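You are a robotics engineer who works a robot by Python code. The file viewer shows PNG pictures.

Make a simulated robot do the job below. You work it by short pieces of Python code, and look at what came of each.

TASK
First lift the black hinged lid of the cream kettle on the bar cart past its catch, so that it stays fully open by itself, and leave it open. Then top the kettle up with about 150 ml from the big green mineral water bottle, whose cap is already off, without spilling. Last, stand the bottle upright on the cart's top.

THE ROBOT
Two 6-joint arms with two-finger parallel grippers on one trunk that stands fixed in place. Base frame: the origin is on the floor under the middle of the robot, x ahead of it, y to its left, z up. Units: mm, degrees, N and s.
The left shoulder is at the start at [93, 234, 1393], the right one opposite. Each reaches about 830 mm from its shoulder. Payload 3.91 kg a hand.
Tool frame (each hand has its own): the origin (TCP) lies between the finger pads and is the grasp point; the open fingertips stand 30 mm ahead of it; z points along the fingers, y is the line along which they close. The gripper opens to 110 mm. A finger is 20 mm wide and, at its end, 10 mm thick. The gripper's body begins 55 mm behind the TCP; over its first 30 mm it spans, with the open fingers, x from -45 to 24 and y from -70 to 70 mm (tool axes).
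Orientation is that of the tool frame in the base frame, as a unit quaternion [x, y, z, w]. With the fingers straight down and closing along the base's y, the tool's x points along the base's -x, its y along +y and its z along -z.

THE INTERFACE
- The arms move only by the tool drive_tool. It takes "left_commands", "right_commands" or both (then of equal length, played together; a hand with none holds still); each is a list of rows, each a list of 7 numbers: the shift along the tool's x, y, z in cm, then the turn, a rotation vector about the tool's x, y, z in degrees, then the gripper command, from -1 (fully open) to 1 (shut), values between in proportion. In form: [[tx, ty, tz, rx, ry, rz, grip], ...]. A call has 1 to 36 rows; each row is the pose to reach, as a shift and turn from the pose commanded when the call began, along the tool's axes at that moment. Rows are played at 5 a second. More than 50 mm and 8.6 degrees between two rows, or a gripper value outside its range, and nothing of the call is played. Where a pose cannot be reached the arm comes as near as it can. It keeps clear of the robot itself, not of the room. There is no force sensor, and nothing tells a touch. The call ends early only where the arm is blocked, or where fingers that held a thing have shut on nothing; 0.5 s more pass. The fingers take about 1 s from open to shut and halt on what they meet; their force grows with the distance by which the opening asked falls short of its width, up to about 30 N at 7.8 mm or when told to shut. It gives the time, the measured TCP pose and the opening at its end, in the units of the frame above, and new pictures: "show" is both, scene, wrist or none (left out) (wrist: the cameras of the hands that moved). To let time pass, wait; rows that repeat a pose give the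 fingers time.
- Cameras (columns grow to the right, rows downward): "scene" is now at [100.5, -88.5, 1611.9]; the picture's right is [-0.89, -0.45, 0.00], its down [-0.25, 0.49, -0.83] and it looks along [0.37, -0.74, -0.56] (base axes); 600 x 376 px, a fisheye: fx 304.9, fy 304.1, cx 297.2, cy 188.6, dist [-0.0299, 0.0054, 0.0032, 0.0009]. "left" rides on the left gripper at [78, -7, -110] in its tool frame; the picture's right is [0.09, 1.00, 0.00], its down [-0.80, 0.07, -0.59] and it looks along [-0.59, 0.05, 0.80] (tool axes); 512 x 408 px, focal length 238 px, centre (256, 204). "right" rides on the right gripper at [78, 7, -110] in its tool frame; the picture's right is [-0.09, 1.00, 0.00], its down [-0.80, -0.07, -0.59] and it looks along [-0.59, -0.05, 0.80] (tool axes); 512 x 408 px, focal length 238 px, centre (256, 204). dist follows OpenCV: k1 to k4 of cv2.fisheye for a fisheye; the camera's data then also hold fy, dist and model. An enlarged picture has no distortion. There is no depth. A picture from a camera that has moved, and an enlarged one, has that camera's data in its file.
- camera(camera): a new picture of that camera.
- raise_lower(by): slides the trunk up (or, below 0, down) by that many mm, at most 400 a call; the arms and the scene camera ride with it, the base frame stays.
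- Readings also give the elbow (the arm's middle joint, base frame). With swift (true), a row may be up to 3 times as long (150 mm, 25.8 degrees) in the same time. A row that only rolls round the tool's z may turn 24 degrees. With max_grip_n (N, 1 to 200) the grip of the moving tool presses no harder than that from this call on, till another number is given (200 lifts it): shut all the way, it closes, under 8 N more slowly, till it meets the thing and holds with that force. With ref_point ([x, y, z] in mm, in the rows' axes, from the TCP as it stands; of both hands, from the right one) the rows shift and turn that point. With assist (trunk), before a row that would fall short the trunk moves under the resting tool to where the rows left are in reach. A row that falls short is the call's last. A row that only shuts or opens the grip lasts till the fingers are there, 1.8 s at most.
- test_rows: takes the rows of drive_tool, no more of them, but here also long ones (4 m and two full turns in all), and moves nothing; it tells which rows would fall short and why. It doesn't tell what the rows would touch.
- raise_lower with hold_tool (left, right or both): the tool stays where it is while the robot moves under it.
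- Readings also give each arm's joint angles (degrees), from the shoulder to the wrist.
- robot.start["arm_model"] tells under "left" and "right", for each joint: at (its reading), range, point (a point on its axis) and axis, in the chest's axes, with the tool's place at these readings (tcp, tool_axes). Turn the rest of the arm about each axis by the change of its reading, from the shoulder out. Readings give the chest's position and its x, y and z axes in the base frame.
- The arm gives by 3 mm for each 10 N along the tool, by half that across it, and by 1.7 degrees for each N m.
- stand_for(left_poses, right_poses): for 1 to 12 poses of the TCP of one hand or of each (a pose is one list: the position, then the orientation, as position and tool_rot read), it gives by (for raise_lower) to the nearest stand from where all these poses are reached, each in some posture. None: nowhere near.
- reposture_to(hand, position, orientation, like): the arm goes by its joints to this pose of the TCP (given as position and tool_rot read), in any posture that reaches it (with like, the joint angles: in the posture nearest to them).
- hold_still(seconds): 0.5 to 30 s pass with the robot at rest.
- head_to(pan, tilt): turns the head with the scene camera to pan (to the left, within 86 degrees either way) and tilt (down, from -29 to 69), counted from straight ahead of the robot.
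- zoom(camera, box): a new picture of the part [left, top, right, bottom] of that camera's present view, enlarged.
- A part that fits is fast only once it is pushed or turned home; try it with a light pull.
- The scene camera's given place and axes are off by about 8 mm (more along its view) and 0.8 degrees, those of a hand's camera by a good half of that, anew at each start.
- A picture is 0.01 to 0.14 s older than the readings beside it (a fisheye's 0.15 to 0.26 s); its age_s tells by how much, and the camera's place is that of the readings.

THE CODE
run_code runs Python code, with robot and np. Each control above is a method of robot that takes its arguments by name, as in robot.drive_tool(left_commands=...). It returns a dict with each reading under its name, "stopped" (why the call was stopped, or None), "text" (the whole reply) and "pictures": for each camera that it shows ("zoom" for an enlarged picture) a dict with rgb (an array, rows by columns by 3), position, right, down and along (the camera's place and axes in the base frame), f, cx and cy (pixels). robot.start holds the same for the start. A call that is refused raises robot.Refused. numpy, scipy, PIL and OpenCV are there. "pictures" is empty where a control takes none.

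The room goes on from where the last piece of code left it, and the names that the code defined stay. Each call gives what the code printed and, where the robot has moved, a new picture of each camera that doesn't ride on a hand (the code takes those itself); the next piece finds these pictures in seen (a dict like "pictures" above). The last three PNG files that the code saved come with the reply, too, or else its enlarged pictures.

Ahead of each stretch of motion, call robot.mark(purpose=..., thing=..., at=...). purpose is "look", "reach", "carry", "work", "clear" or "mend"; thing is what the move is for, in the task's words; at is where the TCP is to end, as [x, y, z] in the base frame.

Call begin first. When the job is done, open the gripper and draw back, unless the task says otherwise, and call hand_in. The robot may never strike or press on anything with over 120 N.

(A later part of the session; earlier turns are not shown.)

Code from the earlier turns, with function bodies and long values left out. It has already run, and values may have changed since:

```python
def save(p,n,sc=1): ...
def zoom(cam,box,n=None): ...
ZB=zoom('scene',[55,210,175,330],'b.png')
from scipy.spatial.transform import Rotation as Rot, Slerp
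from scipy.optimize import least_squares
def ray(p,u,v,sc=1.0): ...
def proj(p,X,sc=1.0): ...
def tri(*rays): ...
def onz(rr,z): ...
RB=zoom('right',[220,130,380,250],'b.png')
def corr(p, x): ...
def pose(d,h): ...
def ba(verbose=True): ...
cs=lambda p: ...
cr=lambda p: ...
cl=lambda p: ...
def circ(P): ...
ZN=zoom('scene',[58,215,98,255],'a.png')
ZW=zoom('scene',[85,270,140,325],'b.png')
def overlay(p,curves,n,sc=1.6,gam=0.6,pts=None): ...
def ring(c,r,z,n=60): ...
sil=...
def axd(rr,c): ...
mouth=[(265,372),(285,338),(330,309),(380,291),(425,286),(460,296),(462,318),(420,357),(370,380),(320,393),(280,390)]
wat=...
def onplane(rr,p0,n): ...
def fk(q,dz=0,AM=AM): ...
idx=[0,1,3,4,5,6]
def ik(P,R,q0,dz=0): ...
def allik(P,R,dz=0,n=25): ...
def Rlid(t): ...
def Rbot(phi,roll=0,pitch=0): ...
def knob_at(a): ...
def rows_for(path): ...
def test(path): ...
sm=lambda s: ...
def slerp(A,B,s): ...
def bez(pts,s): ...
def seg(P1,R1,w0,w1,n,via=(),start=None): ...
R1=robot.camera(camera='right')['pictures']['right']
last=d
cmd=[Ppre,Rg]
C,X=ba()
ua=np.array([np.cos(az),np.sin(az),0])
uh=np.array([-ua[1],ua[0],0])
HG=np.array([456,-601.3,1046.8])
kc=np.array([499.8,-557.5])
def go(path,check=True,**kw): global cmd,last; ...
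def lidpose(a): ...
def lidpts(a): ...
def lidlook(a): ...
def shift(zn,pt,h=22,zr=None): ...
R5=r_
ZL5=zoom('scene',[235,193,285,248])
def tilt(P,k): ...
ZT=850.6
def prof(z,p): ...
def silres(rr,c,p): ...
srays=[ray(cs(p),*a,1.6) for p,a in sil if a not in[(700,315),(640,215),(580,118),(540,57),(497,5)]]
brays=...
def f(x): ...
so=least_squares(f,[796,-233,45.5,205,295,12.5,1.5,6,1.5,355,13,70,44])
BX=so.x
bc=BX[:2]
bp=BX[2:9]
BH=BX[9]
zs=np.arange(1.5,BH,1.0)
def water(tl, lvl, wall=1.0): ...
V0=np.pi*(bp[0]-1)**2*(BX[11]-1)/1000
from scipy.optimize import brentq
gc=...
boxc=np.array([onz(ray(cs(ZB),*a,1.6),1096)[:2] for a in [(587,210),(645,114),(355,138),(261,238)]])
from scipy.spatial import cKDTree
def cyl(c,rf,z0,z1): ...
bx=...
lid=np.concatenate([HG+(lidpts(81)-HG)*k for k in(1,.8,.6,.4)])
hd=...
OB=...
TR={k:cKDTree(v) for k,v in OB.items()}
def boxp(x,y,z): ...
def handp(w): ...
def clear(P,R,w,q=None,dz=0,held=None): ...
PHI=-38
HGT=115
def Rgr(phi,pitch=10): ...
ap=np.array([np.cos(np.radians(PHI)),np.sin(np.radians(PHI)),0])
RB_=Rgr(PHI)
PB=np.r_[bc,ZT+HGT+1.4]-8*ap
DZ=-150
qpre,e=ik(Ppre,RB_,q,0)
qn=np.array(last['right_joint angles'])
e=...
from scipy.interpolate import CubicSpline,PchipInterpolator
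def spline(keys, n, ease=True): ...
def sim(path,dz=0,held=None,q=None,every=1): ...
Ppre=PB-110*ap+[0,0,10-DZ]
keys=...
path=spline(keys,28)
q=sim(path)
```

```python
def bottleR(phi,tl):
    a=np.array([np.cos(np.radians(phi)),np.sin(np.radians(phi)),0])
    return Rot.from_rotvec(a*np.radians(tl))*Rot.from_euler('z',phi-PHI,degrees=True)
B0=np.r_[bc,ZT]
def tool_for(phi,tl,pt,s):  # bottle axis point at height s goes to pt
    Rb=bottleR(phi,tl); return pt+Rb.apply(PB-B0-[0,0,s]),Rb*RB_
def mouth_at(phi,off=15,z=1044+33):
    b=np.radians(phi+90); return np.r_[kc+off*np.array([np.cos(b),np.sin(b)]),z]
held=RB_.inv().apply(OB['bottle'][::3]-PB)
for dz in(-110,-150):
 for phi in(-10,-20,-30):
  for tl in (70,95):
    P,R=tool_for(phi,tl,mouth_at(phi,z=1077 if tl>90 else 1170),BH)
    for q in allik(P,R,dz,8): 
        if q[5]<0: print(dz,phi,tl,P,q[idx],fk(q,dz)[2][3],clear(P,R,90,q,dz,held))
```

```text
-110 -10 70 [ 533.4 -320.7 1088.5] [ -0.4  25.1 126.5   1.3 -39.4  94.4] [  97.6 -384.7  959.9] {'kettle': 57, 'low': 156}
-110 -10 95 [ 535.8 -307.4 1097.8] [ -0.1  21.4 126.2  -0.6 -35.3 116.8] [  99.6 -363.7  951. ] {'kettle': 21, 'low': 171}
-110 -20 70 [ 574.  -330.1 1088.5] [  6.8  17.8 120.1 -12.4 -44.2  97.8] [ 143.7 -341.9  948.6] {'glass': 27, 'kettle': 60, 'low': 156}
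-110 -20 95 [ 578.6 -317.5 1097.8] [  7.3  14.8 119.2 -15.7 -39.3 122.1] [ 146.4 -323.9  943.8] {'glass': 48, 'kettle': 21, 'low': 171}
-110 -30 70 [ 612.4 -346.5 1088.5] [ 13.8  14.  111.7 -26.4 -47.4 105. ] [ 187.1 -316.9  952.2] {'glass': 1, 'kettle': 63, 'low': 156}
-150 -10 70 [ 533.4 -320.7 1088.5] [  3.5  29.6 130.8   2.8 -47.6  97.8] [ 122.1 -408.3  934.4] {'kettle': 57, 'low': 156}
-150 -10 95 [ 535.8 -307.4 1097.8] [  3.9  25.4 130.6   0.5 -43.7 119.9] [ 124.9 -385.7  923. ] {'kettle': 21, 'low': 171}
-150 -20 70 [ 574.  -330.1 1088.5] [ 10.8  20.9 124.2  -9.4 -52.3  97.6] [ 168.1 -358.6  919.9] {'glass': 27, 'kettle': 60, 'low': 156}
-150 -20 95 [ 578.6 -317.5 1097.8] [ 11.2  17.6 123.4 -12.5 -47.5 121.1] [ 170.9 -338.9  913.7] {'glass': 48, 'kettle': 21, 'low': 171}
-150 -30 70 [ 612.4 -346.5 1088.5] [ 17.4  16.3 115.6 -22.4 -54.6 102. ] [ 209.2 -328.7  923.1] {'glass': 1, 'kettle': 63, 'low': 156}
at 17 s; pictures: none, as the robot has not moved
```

```python
DZ=-120
Ppre=PB-105*ap+[0,0,10-DZ]; qpre,e=ik(Ppre,RB_,[34.7,-16,0,68,-80,-57,68]); print(Ppre,qpre,e)
qn,e=ik(cmd[0],cmd[1],last['right_joint angles'])
allT=cKDTree(np.concatenate(list(OB.values())))
hp=handp(70)[::9]; hp=np.r_[hp,[[x,y,30] for x in(-10,10) for y in(-50,-35,35,50)]]
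S=np.linspace(0,1,25)
def qpath(x,S):
    c=[qn]
    for k in range(3): v=qn+(qpre-qn)*(k+1)/4; v[idx]+=x[6*k:6*k+6]; c.append(v)
    return np.array([bez(c+[qpre],s) for s in S])
def f(x):
    Q=qpath(x,S); F=[fk(q) for q in Q]; Pp=np.array([a[0] for a in F]); out=list(np.diff(Pp,axis=0).ravel()/12)+list(np.diff(Q,axis=0).ravel()/8)
    out+=[np.degrees((a[1].inv()*b[1]).magnitude())/3 for a,b in zip(F,F[1:])]
    for s,q,(p,r_,J) in zip(S,Q,F):
        m=min(allT.query(p+r_.apply(hp),distance_upper_bound=90)[0].min(),90)
        out+=[max(0,min(60,10+300*s)-m)/2,max(0,q[1]-86),max(0,-15-q[1]),max(0,q[3]-122),max(0,q[5]+35),max(0,-105-q[5]),max(0,q[4]-152)]
    return out
import time;t0=time.time()
x0=np.zeros(18); x0[[0,1,2,6,7,8,12,14]]=[-25,25,5,-25,35,50,-20,40]
so=least_squares(f,x0,diff_step=None,x_scale=10,max_nfev=25); print(so.cost,time.time()-t0)
Q=qpath(so.x,np.linspace(0,1,200)); F=[fk(q) for q in Q]
L=np.r_[0,np.cumsum([max(np.linalg.norm(a[0]-b[0])/40,np.degrees((a[1].inv()*b[1]).magnitude())/7,np.abs(qa-qb).max()/12) for a,b,qa,qb in zip(F,F[1:],Q,Q[1:])])]
n=30; print(L[-1]); path=[]
for i in range(1,n+1):
    u=0.4*i/n+0.6*sm(i/n); s=np.interp(u*L[-1],L,np.linspace(0,1,200)); p,r_,_=fk(qpath(so.x,[s])[0]); path.append((p,r_,float(np.interp(u,[0.3,0.8],[50,110]))))
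path[-1]=(Ppre,RB_,110)
sim(path); test(path)
```

```text
[ 706.5 -164.2 1097. ] [ 34.6 -15.    0.   62.9 -83.1 -55.6  74.5] 4.939811309512582e-13
2757.1351829619875 2.62078595161438
35.95579437071778
1 [ 425.  -633.3 1122.8] [ -5.   75.3  59.2 135.4 -71.6 -90. ] 0.0 {'kettle': 13, 'low': 242}
2 [ 411.1 -647.5 1107.1] [ -6.3  75.3  58.  132.4 -71.2 -88.3] 0.0 {'kettle': 28, 'low': 228}
3 [ 393.7 -664.1 1090. ] [ -7.6  75.4  56.7 128.7 -70.7 -86.3] 0.0 {'kettle': 23, 'low': 208}
4 [ 372.6 -682.7 1072.3] [ -9.1  75.5  55.2 124.3 -70.1 -83.9] 0.0 {'kettle': 20, 'low': 189}
5 [ 348.  -702.9 1055.1] [-10.5  75.6  53.7 119.  -69.6 -81. ] 0.0 {'kettle': 42, 'low': 170}
6 [ 320.4 -723.9 1039. ] [-11.9  75.6  52.2 113.  -69.1 -77.6] 0.0 {'low': 154}
7 [ 290.5 -745.1 1024.7] [-13.1  75.5  50.9 105.9 -68.7 -73.6] 0.0 {'low': 140}
8 [ 259.8 -765.4 1012.3] [-14.   75.1  49.9  97.6 -68.3 -68.8] 0.0 {'low': 129}
9 [ 230.5 -783.7 1001.2] [-14.5  74.3  49.5  87.9 -68.1 -63. ] 0.0 {'low': 119}
10 [ 206.3 -798.2  989.7] [-14.4  72.7  50.1  76.1 -68.1 -55.7] 0.0 {'low': 104}
11 [ 194.9 -804.9  974.1] [-13.5  69.7  52.4  61.3 -68.3 -46.2] 0.0 {'low': 84}
12 [ 211.4 -795.1  951.4] [-11.3  64.3  57.3  43.4 -68.8 -33.9] 0.0 {'low': 55}
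13 [ 256.2 -765.1  929.1] [ -8.4  57.5  63.7  26.7 -69.3 -21.8] 0.0 {'kettle': 52, 'low': 27}
14 [ 304.3 -728.2  917.4] [ -5.9  51.4  69.2  14.5 -69.7 -12.5] 0.0 {'kettle': 25, 'low': 12}
15 [ 351.3 -687.5  914.5] [ -3.6  45.7  74.2   4.3 -69.9  -4.5] 0.0 {'kettle': 3, 'low': 6}
16 [ 395.7 -644.2  919.6] [ -1.4  40.1  78.8  -4.7 -70.1   2.9] 0.0 {'kettle': 0, 'low': 8}
17 [ 436.6 -599.5  932. ] [  0.8  34.5  83.1 -13.1 -70.1   9.9] 0.0 {'kettle': 1, 'low': 18}
18 [ 473.1 -554.4  951.1] [  3.   28.8  87.1 -21.  -69.9  16.7] 0.0 {'kettle': 0, 'low': 38}
19 [ 504.3 -510.4  975.4] [  5.3  23.1  90.6 -28.6 -69.7  23.4] 0.0 {'kettle': 2, 'low': 65}
20 [ 529.6 -469.4 1002.5] [  7.6  17.5  93.5 -35.7 -69.3  29.8] 0.0 {'kettle': 2, 'candle': 51, 'low': 98}
21 [ 550.1 -431.3 1030.9] [  9.9  12.1  95.8 -42.4 -68.7  36. ] 0.0 {'kettle': 3, 'candle': 49, 'low': 122}
22 [ 567.4 -395.  1059.5] [ 12.4   6.6  97.3 -49.  -68.   42.2] 0.0 {'glass': 52, 'kettle': 42, 'low': 141}
23 [ 583.4 -358.8 1087.4] [ 15.2   1.1  97.7 -55.7 -66.9  48.5] 0.0 {'glass': 30, 'low': 163}
24 [ 600.7 -321.2 1112.4] [ 18.4  -4.3  96.4 -62.5 -65.5  55. ] 0.0 {'glass': 59, 'low': 184}
25 [ 620.1 -284.4 1129.4] [ 21.8  -8.9  93.  -68.5 -63.7  60.8] 0.0 {'low': 196}
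26 [ 641.2 -249.9 1136.4] [ 25.1 -12.1  87.8 -73.4 -61.9  65.5] 0.0 {'bottle': 62, 'low': 200}
27 [ 661.9 -219.5 1134.3] [ 28.  -14.   81.5 -77.1 -60.   69.1] 0.0 {'bottle': 55, 'low': 196}
28 [ 680.4 -194.7 1125.1] [ 30.6 -14.9  74.8 -79.8 -58.3  71.6] 0.0 {'bottle': 57, 'low': 186}
29 [ 695.5 -176.3 1111.6] [ 32.9 -15.2  68.5 -81.7 -56.8  73.4] 0.0 {'glass': 64, 'bottle': 60, 'low': 172}
30 [ 706.5 -164.2 1097. ] [ 34.6 -15.   62.9 -83.1 -55.6  74.5] 0.0 {'glass': 58, 'bottle': 63, 'low': 159}
right hand would fall short: row 27, 28, 29, 30 (row 27: the arm would meet the robot's body; short by 21.0 mm and 1.0 degrees; another posture of the arm reaches the last pose; with assist the robot looks for a place from which the rows are in reach)
at 17 s; pictures: scene
```

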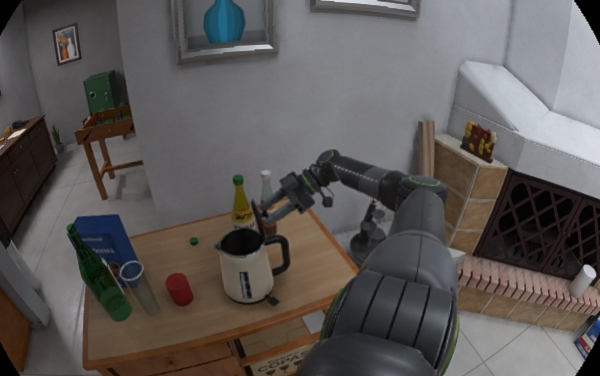

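```python
PHI=-34; ap=np.array([np.cos(np.radians(PHI)),np.sin(np.radians(PHI)),0]); RB_=Rgr(PHI); PB=np.r_[bc,ZT+HGT+1.4]-8*ap
held=RB_.inv().apply(OB['bottle'][::3]-PB)
print([clear(PB-k*ap,RB_,110) for k in(0,30,60,85)])
Ppre=PB-85*ap+[0,0,10-DZ]
keys=[(0,*cmd[0],45.1,32.8,50),(1,416,-642,1180,45,47,50),(2,440,-620,1232,42,64,55),(3.2,520,-540,1235,26,64,75),(4.8,620,-380,1200,-4,42,105),(6.2,680,-230,1150,-26,20,110),(7,*Ppre,PHI,10,110)]
path=spline(keys,30); q=sim(path); test(path)
```

```text
[{'glass': 10, 'box': 54, 'bottle': 9, 'low': 29}, {'glass': 10, 'bottle': 10, 'low': 29}, {'glass': 10, 'bottle': 20, 'low': 29}, {'glass': 17, 'bottle': 37, 'low': 29}]
1 [ 430.6 -626.8 1141.3] [ -5.   76.8  60.6 137.8 -72.  -90.8] 0.0 {'kettle': 15, 'low': 257}
2 [ 425.8 -631.6 1147.5] [ -6.1  78.6  61.2 137.8 -72.  -90. ] 0.0 {'kettle': 16, 'low': 268}
3 [ 421.6 -636.  1154.8] [ -7.3  80.6  62.1 137.5 -71.7 -88.9] 0.0 {'kettle': 21, 'low': 277}
4 [ 418.4 -639.4 1163.2] [ -8.4  82.9  63.2 137.  -71.4 -87.5] 0.0 {'kettle': 28, 'low': 285}
5 [ 416.4 -641.5 1172.6] [ -9.5  85.4  64.6 136.1 -70.9 -85.4] 0.0 {'kettle': 35, 'low': 293}
6 [ 416.1 -641.9 1183.3] [-10.2  88.   66.4 134.7 -70.4 -82.7] 0.0 {'kettle': 42, 'low': 303}
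7 [ 419.  -639.3 1197.9] [-10.2  91.2  69.2 131.4 -70.  -77.7] 0.0 {'kettle': 50, 'low': 317}
8 [ 425.  -633.9 1214.3] [ -7.6  93.2  72.1 125.2 -71.4 -70.3] 0.0 {'kettle': 57, 'low': 332}
9 [ 433.3 -626.3 1227.7] [ -2.3  92.7  74.5 117.2 -75.1 -62.5] 0.0 {'kettle': 61, 'low': 345}
10 [ 442.9 -617.3 1232.4] [  1.8  90.9  76.1 112.1 -77.3 -57.1] 0.0 {'kettle': 59, 'low': 350}
11 [ 457.9 -603.6 1233.5] [  6.2  88.   78.3 106.7 -78.5 -50.2] 0.0 {'kettle': 53, 'low': 351}
12 [ 477.9 -584.7 1234.3] [ 11.6  83.9  81.1  99.6 -80.5 -41.1] 0.0 {'kettle': 54, 'low': 352}
13 [ 500.  -562.5 1234.8] [ 17.   79.   84.   91.6 -83.1 -31.3] 0.0 {'kettle': 64, 'low': 352}
14 [ 520.6 -539.3 1235. ] [ 21.8  73.9  86.7  83.9 -86.2 -22.2] 0.0 {'low': 353}
15 [ 539.7 -514.3 1233. ] [ 24.8  69.2  89.8  77.2 -87.3 -13.4] 0.0 {'low': 351}
16 [ 559.1 -486.2 1227.9] [ 26.   64.4  93.9  70.  -86.   -4.1] 0.0 {'low': 346}
17 [ 578.  -456.3 1220.8] [ 26.4  58.7  98.5  60.8 -84.2   5. ] 0.0 {'low': 339}
18 [ 595.9 -425.8 1212.6] [ 26.7  51.4 102.6  49.1 -83.3  12.7] 0.0 {'low': 332}
19 [ 612.1 -395.7 1204.2] [ 27.2  42.8 105.5  35.9 -83.5  17.7] 0.0 {'low': 325}
20 [ 626.2 -366.6 1196.5] [ 27.8  33.7 106.9  22.6 -83.7  20. ] 0.0 {'low': 318}
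21 [ 638.3 -336.  1188.6] [ 28.1  24.  107.2   8.7 -82.3  20.7] 0.0 {'low': 308}
22 [ 649.  -305.6 1180.2] [ 28.   14.3 106.   -5.  -78.5  21.1] 0.0 {'low': 289}
23 [ 658.9 -277.3 1171.3] [ 27.8   5.8 103.2 -17.7 -72.6  22.8] 0.0 {'low': 271}
24 [ 668.5 -252.9 1161.9] [ 27.7  -0.8  99.  -29.1 -66.1  26.5] 0.0 {'bottle': 66, 'low': 253}
25 [ 678.1 -233.3 1152. ] [ 28.   -5.4  93.9 -39.3 -60.3  32.2] 0.0 {'bottle': 60, 'low': 236}
26 [ 687.5 -218.2 1141.4] [ 28.7  -8.3  88.2 -48.6 -55.9  39.4] 0.0 {'bottle': 55, 'low': 219}
27 [ 696.5 -205.7 1129.7] [ 29.7 -10.1  82.3 -57.3 -52.9  47.6] 0.0 {'bottle': 52, 'low': 202}
28 [ 704.7 -195.6 1117.9] [ 30.9 -11.2  76.2 -65.3 -51.1  56. ] 0.0 {'glass': 64, 'bottle': 50, 'low': 186}
29 [ 712.1 -187.7 1106.8] [ 32.4 -11.7  70.3 -72.2 -50.4  64. ] 0.0 {'glass': 55, 'bottle': 49, 'low': 172}
30 [ 718.5 -181.8 1097. ] [ 34.  -11.9  64.8 -77.8 -50.5  71. ] 0.0 {'glass': 47, 'bottle': 48, 'low': 159}
every row is in reach
at 17 s; pictures: scene
```

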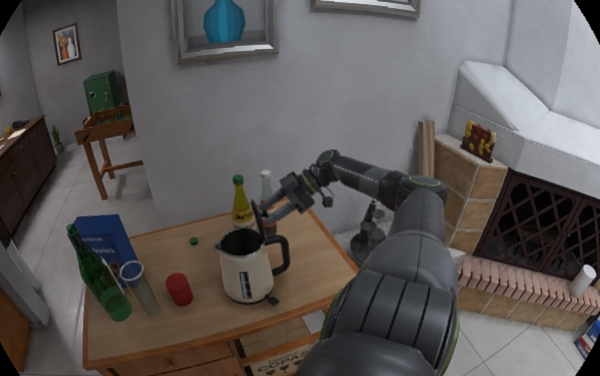

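```python
robot.mark(purpose='reach',thing='big green mineral water bottle',at=PB.tolist())
d=go(path,max_grip_n=200)
def bcurves(c=None): 
    c=bc if c is None else c
    return [(np.concatenate([ring(c,prof(z,bp),ZT+z) for z in(0,70,140,200,250,300,BH)]),'red'),(np.r_[ring(gc,36.8,1037),ring(gc,30,ZT)],'yellow')]
R6=robot.camera(camera='right')['pictures']['right']; overlay(cr(R6),bcurves(),'a.png',2)
Z6=zoom('scene',[40,180,300,376]); overlay(cs(Z6),bcurves()+[(lidpts(81),'red')],'b.png')
```

```text
t 23.9 P [ 718.5 -181.7 1097.4] err [0.  0.1 0.4] [-0.   0.1  0.1] w 109.9 q [32.9, -12.2, 0.0, 67.1, -77.1, -50.3, 69.3] chest [6.7, 1.2, 1387.7]
at 24 s; pictures: scene, a.png, b.png
```

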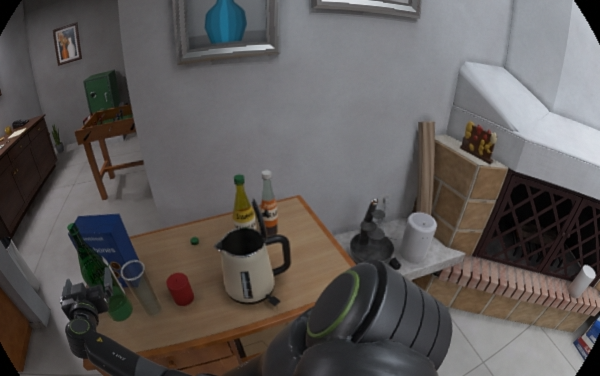

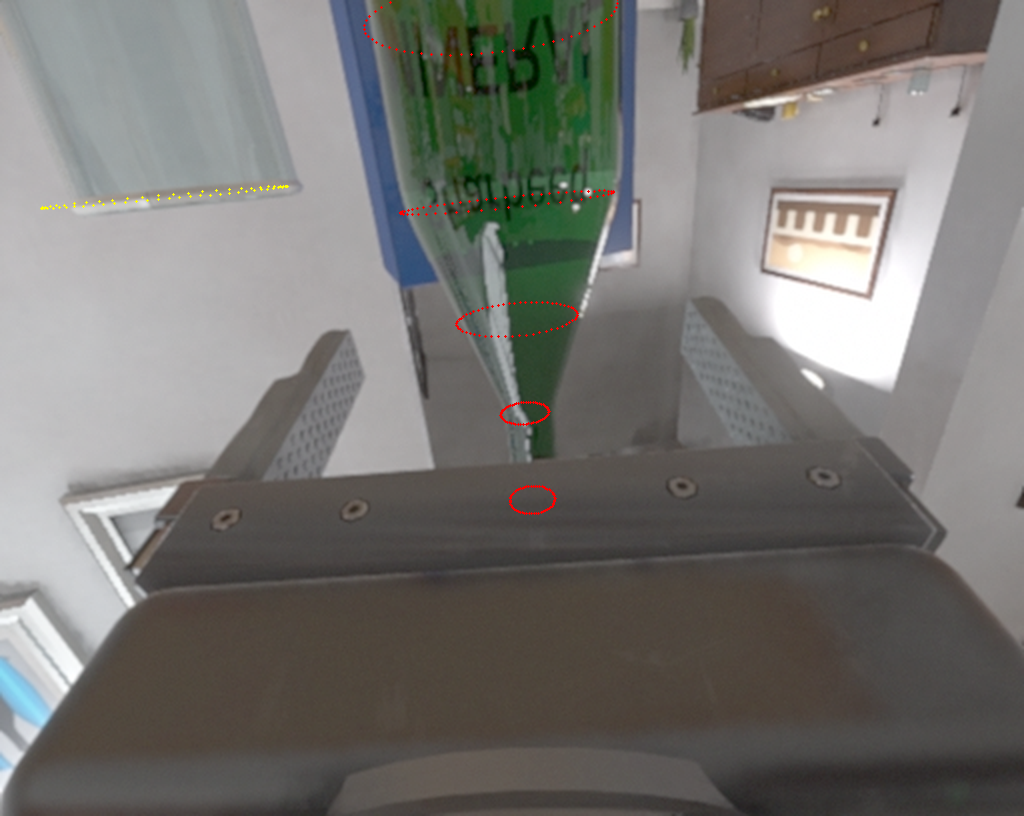

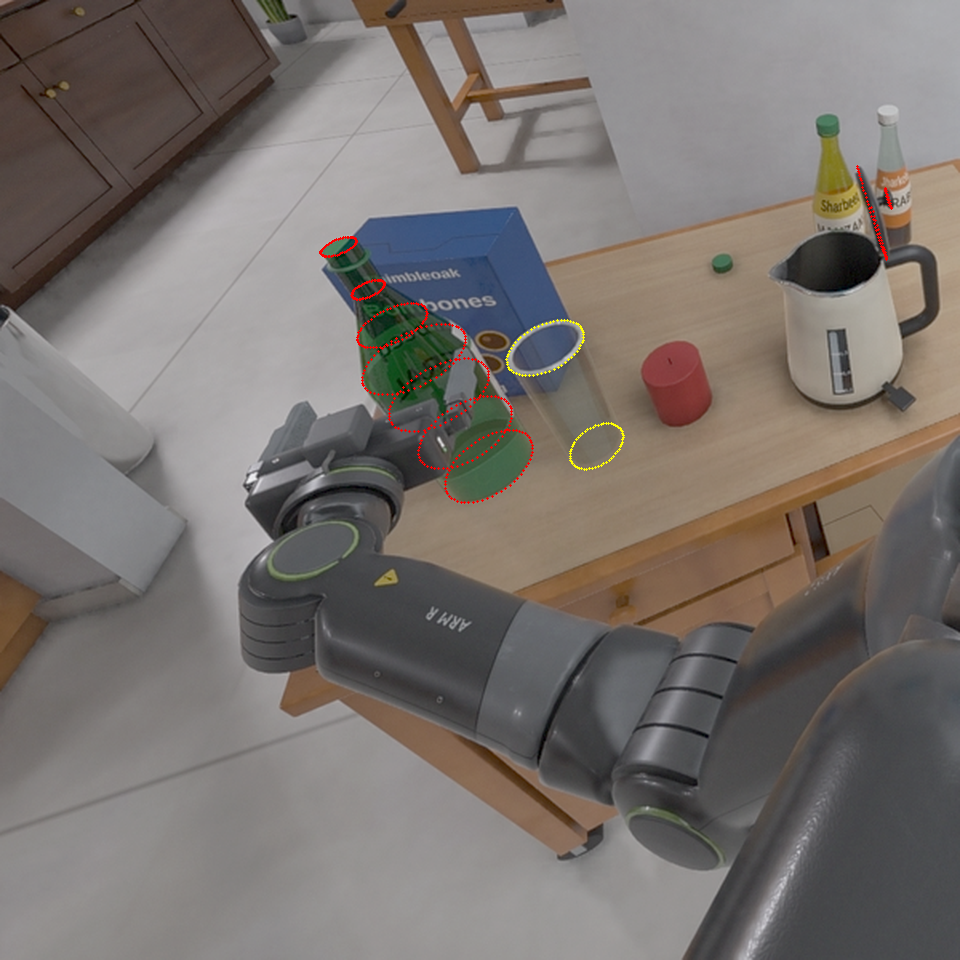

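```python
lat=np.array([-ap[1],ap[0],0])
for a in [(366,2),(398,180),(618,180),(622,20),(507,440),(555,440),(455,322),(583,316)]: print(a,axd(ray(cr(R6),*a,2),bc))
gr=[ray(cs(ZB),*a,1.6) for a in [(626,415),(650,372),(700,343),(745,339),(775,365),(750,412),(700,441),(650,445)]]
def f(x):
    out=[np.linalg.norm(onz(r_,x[2])[:2]-x[:2])-x[3] for r_ in gr]
    for a in[(72,210),(302,187)]:
        dd,zz=axd2(ray(cr(R6),*a,2),x[:2]); out+=[2*(abs(dd)-x[3]),zz+ZT-x[2]]
    return out
def axd2(rr,c):
    o,d=rr; t=((c-o[:2])@d[:2])/(d[:2]@d[:2]); Xp=o+t*d; u=d[:2]/np.linalg.norm(d[:2]); v=Xp[:2]-c; return u[0]*v[1]-u[1]*v[0],Xp[2]-ZT
so=least_squares(f,[*gc,1037,37]); print(so.x,so.fun, (so.x[:2]-bc)@lat[:2],(so.x[:2]-bc)@ap[:2])
```

```text
(366, 2) (-43.2, np.float64(132.2))
(398, 180) (-43.0, np.float64(187.9))
(618, 180) (45.8, np.float64(195.7))
(622, 20) (46.8, np.float64(145.1))
(507, 440) (-10.7, np.float64(314.7))
(555, 440) (14.6, np.float64(317.0))
(455, 322) (-28.7, np.float64(248.3))
(583, 316) (30.7, np.float64(250.9))
[ 707.5 -309.6 1034.5   36.5] [-2.  -1.4 -0.1  0.3  2.1  2.6  1.9  0.2 -3.   3.7  1.2  3.2] -112.1161128942292 -30.590592734020124
at 24 s; pictures: none, as the robot has not moved
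```

```python
d=robot.raise_lower(by=DZ); last=d; print(d['text']); cmd=list(pose(d,'right'))
gc=np.array([706.,-309.6])
R7=robot.camera(camera='right')['pictures']['right']; overlay(cr(R7),bcurves(),'a.png',2)
RW7=zoom('right',[160,0,340,143]); overlay(cr(RW7),[],'b.png',2)
Z7=zoom('scene',[20,160,220,360]); overlay(cs(Z7),bcurves(),'c.png')
```

```text
clock: 25.9
left_position: [640.2, 235.9, 936.4]
left_tool_rot: [0.0, 1.0, 0.0, 0.0]
left_gripper_width: 110.0
left_joint angles: [46.2, 10.3, 0.0, 65.3, 12.2, -110.3, 7.3]
left_elbow: [358.9, 265.6, 1047.4]
right_position: [718.8, -182.9, 978.6]
right_tool_rot: [0.223, 0.733, -0.188, 0.614]
right_gripper_width: 109.9
right_joint angles: [33.0, -12.2, 0.0, 67.1, -77.1, -50.4, 69.3]
right_elbow: [276.8, -145.4, 985.9]
trunk travel left (down, up): [-762.0, 178.0]
chest position: [5.9, 0.1, 1267.3]
chest axes: [[1.0, 0.0, -0.0047], [0.0, 1.0, -0.0006], [0.0047, 0.0006, 1.0]]
head pan, tilt: [-63.1, 33.6]
at 26 s; pictures: scene, a.png, b.png, c.png
```

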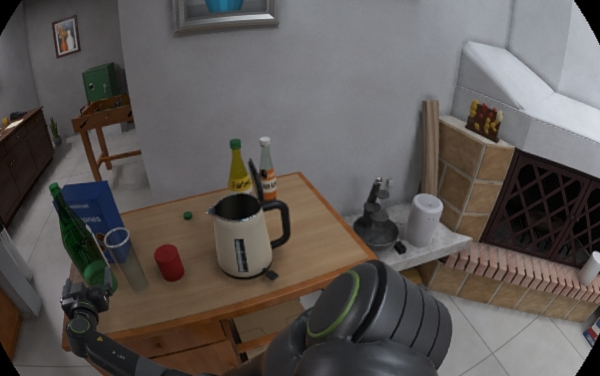

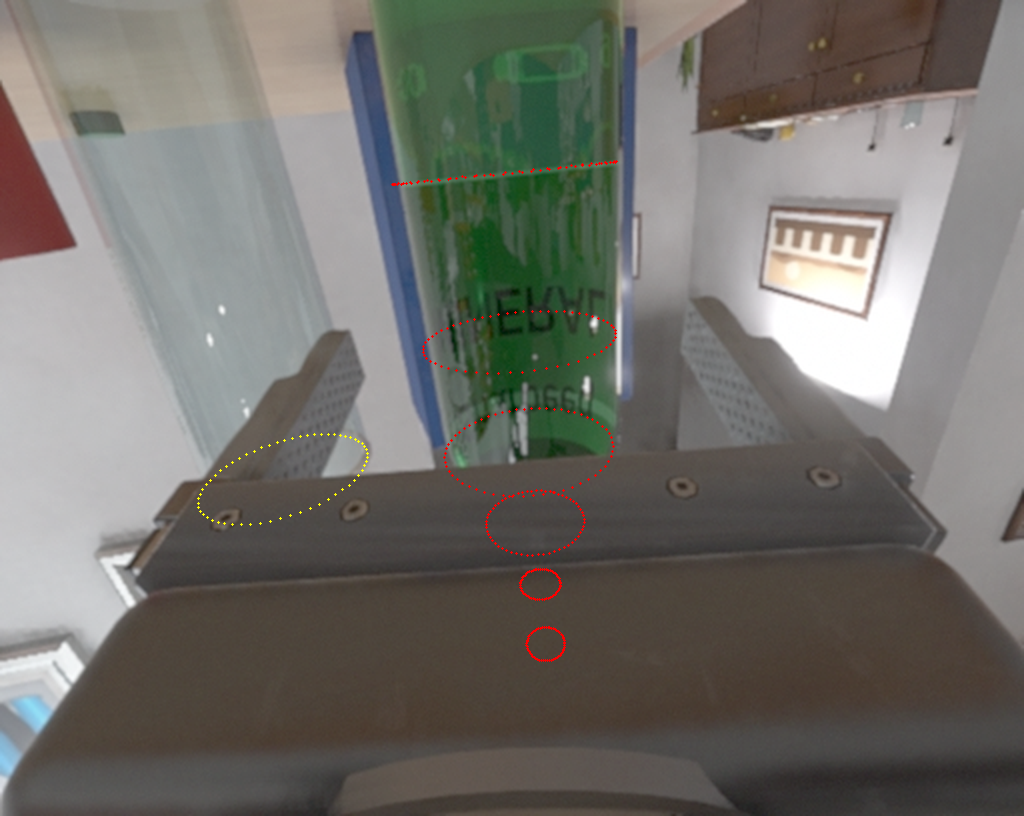

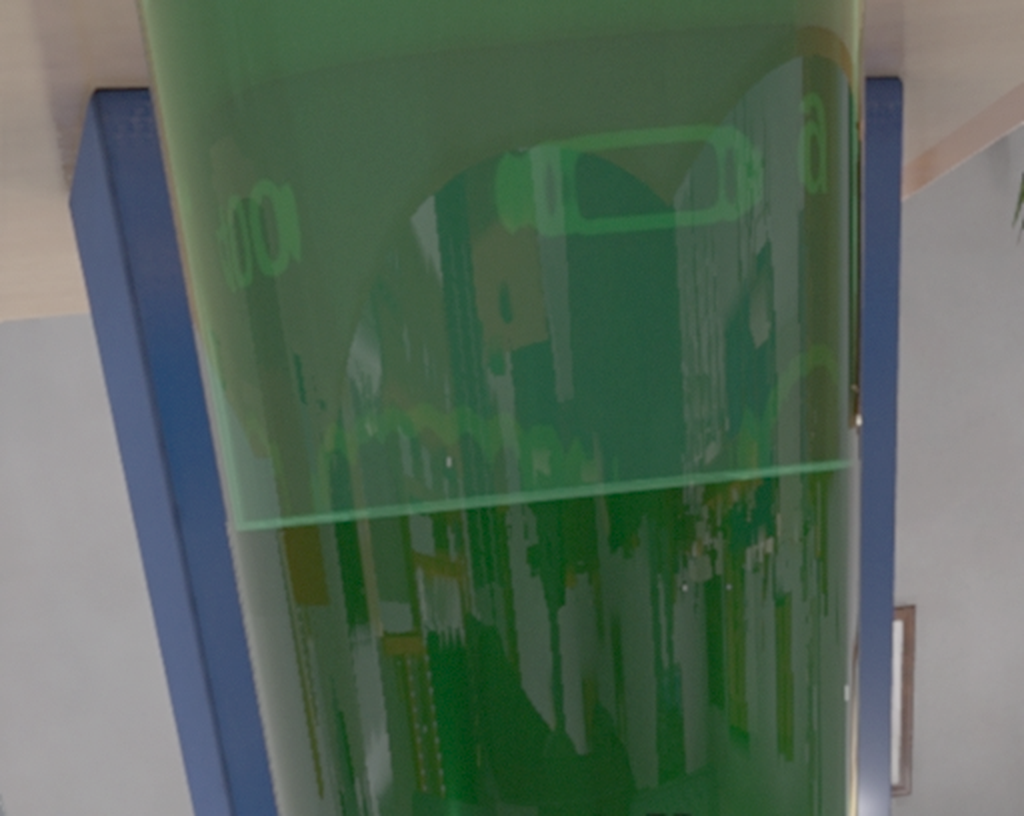

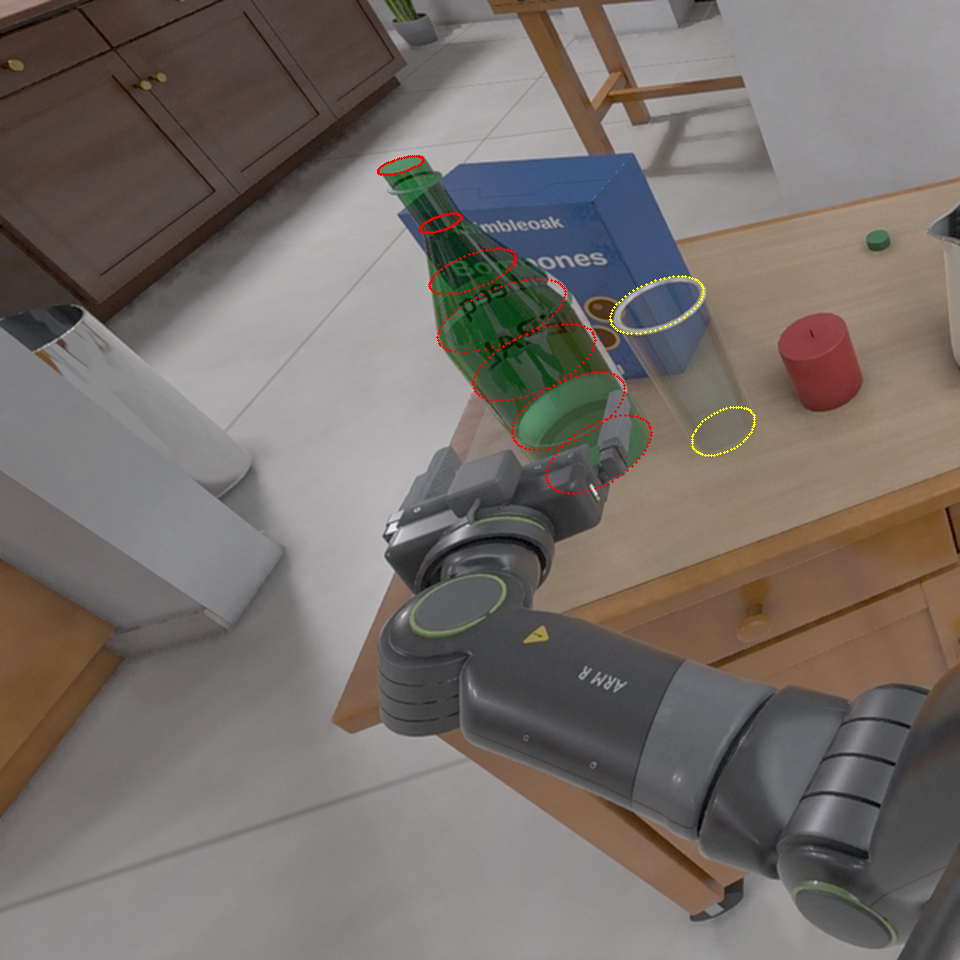

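```python
hr=[ray(cr(RW7),*a,2) for a in[(142,2),(190,290),(864,2),(862,300)]]
sr=[ray(cs(ZW),*a,1.6) for a in[(250,462),(330,560),(400,645),(790,472),(750,412)]]
so=least_squares(lambda x:[2*(abs(axd2(r_,x[:2])[0])-x[2]) for r_ in hr]+[abs(axd2(r_,x[:2])[0])-x[2] for r_ in sr],[*bc,45]); print(so.x,so.fun)
print([axd(ray(cr(RW7),*a,2),so.x[:2]) for a in[(238,527),(851,464)]])
print('glass',[axd(ray(cr(R7),*a,2),gc) for a in[(3,2),(232,2),(110,255),(325,305),(368,450)]])
bc0=bc.copy(); bc=so.x[:2].copy()
OB['glass']=cyl(gc,lambda z:30+7.5*(z-850)/187,850,1037); OB['bottle']=cyl(bc,lambda z:prof(z-ZT,bp),851,ZT+BH); TR={k:cKDTree(v) for k,v in OB.items()}
PHI=-40; ap=np.array([np.cos(np.radians(PHI)),np.sin(np.radians(PHI)),0]); lat=np.array([-ap[1],ap[0],0]); RB_=Rgr(PHI); PB=np.r_[bc,ZT+HGT+1.4]-8*ap; B0=np.r_[bc,ZT]
held=RB_.inv().apply(OB['bottle'][::3]-PB)
path=seg(PB,RB_,110,110,9,via=[PB-55*ap+4*lat+[0,0,4]])
sim(path,DZ);test(path)
```

```text
[ 802.2 -234.7   45.7] [-0.2  0.4  0.2  0.3 -0.1 -0.3 -0.6  0.1 -0.5]
[(-45.1, np.float64(70.7)), (44.6, np.float64(70.6))]
glass [(-27.9, np.float64(14.5)), (31.7, np.float64(11.3)), (-29.1, np.float64(82.8)), (35.5, np.float64(113.1)), (37.5, np.float64(185.5))]
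1 [ 721.4 -183.5  978.1] [ 34.6 -11.6  64.1 -77.4 -50.7  71.1] 0.0 {'glass': 15, 'bottle': 37, 'low': 40}
2 [ 728.3 -185.5  976.7] [ 36.1 -10.9  61.4 -77.9 -51.2  73.1] 0.0 {'glass': 14, 'bottle': 33, 'low': 39}
3 [ 738.5 -189.2  974.9] [ 38.5  -9.9  57.3 -78.4 -51.9  76. ] 0.0 {'glass': 13, 'bottle': 27, 'low': 37}
4 [ 750.6 -195.   972.9] [ 41.4  -8.6  52.1 -78.9 -52.5  79.5] 0.0 {'glass': 13, 'bottle': 18, 'low': 35}
5 [ 763.4 -202.8  971. ] [ 44.6  -7.2  46.1 -79.5 -52.9  83.5] 0.0 {'glass': 14, 'bottle': 11, 'low': 33}
6 [ 775.7 -211.7  969.3] [ 48.1  -5.8  39.5 -80.2 -53.1  87.9] 0.0 {'glass': 15, 'bottle': 8, 'low': 31}
7 [ 786.1 -220.3  968.1] [ 51.5  -4.6  32.7 -81.1 -53.   92.4] 0.0 {'glass': 15, 'box': 68, 'bottle': 9, 'low': 30}
8 [ 793.3 -226.9  967.3] [ 54.4  -3.7  26.8 -82.2 -52.7  96.3] 0.0 {'glass': 14, 'box': 59, 'bottle': 9, 'low': 29}
9 [ 796.  -229.5  967. ] [ 55.8  -3.3  24.1 -82.7 -52.6  98.1] 0.0 {'glass': 14, 'box': 55, 'bottle': 9, 'low': 29}
every row is in reach
at 26 s; pictures: scene
```

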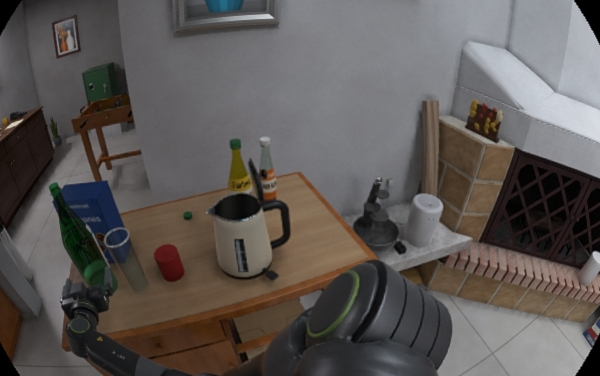

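```python
robot.mark(purpose='reach',thing='big green mineral water bottle',at=PB.tolist())
d=go(path)
R8=robot.camera(camera='right')['pictures']['right']; overlay(cr(R8),bcurves(),'a.png',2)
Z8=zoom('scene',[30,170,170,310]); overlay(cs(Z8),bcurves(),'c.png')
```

```text
t 28.7 P [ 796.3 -227.8  967.2] err [0.3 1.7 0.2] [-0.1  0.   0.1] w 109.9 q [52.7, -3.6, 0.0, 30.7, -81.1, -52.8, 93.7] chest [6.3, 1.4, 1267.5]
at 29 s; pictures: scene, a.png, c.png
```

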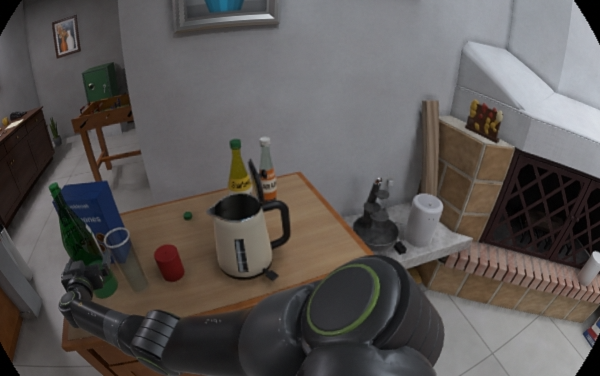

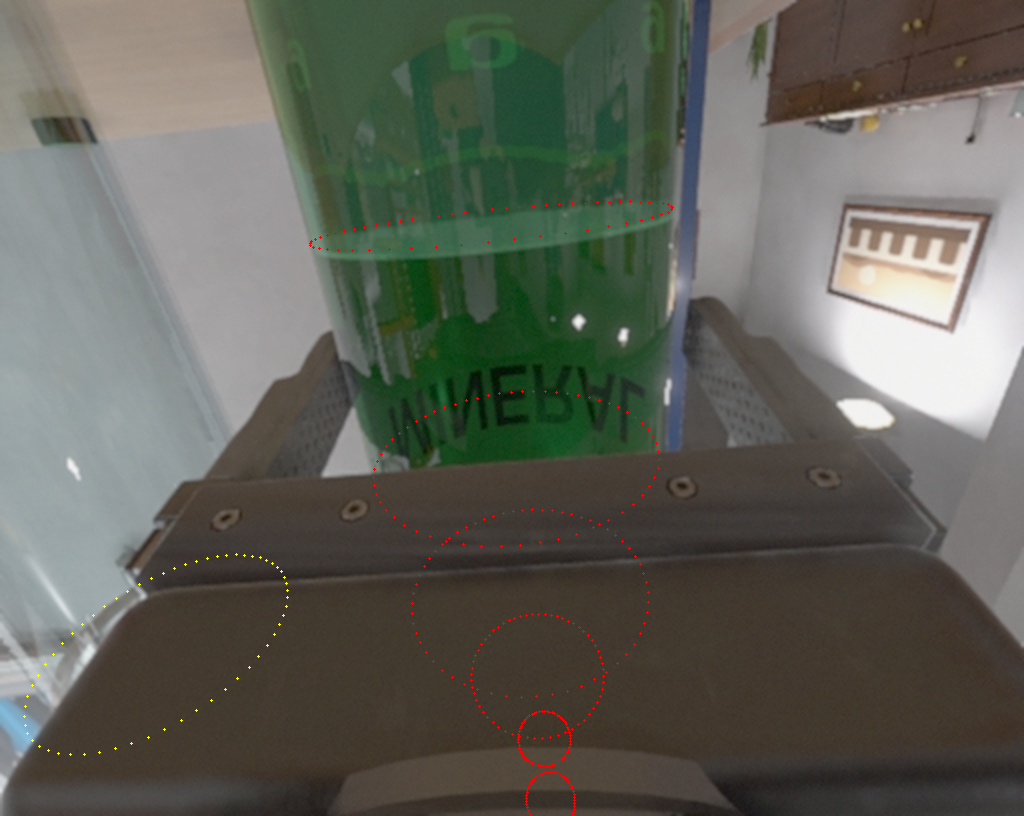

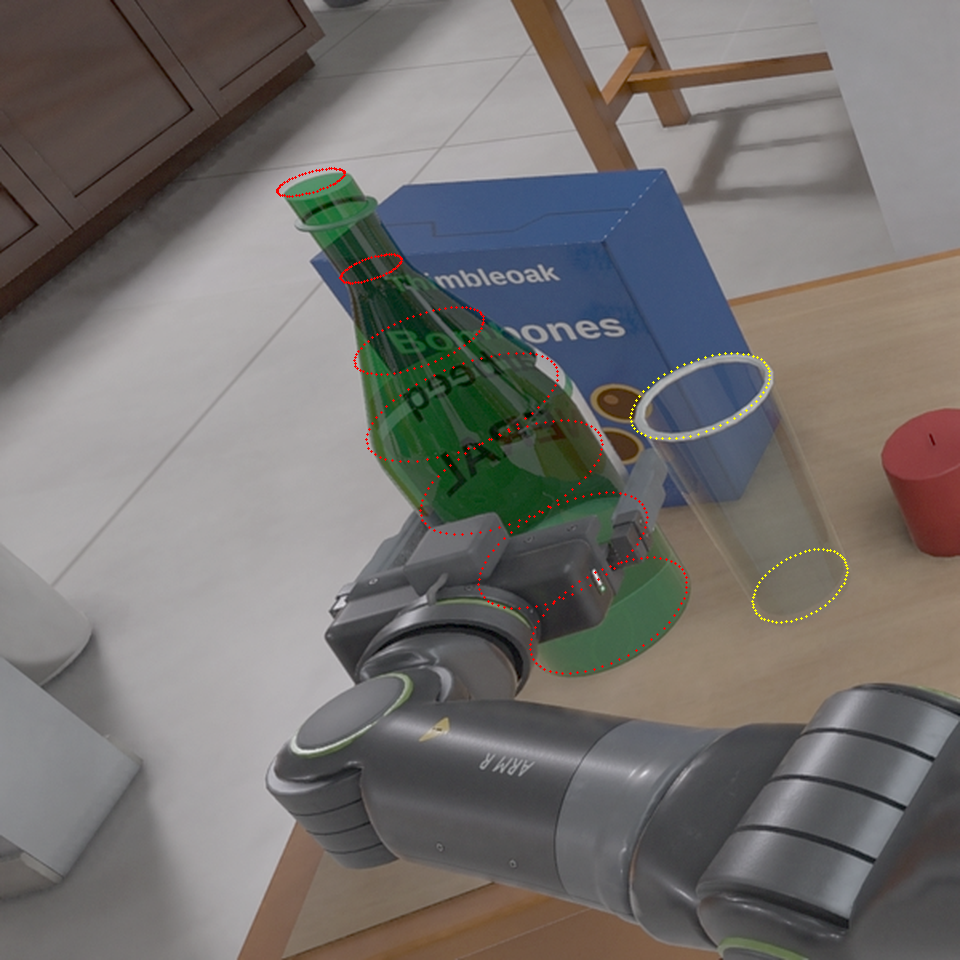

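```python
Pc=PB-1.0*lat
d=go([(Pc,RB_,100),(Pc,RB_,92),(Pc,RB_,0)])
PG,RG=pose(d,'right'); PGc=Pc.copy()
R9=robot.camera(camera='right')['pictures']['right']
WB=[100,0,400,239]
RW9=zoom('right',WB); overlay(cr(RW9),[],'a.png',2)
Z9=zoom('scene',[30,170,170,310]); overlay(cs(Z9),bcurves(),'c.png')
ZN9=zoom('scene',[40,175,80,215]); overlay(cs(ZN9),bcurves(),'b.png')
```

```text
t 30.9 P [ 795.  -229.   965.6] err [-0.4  1.3 -1.4] [ 0.2 -0.1 -0.1] w 91.0 q [52.6, -3.6, 0.0, 30.7, -81.2, -52.9, 94.2] chest [6.3, 1.1, 1267.5]
at 31 s; pictures: scene, a.png, c.png, b.png
```

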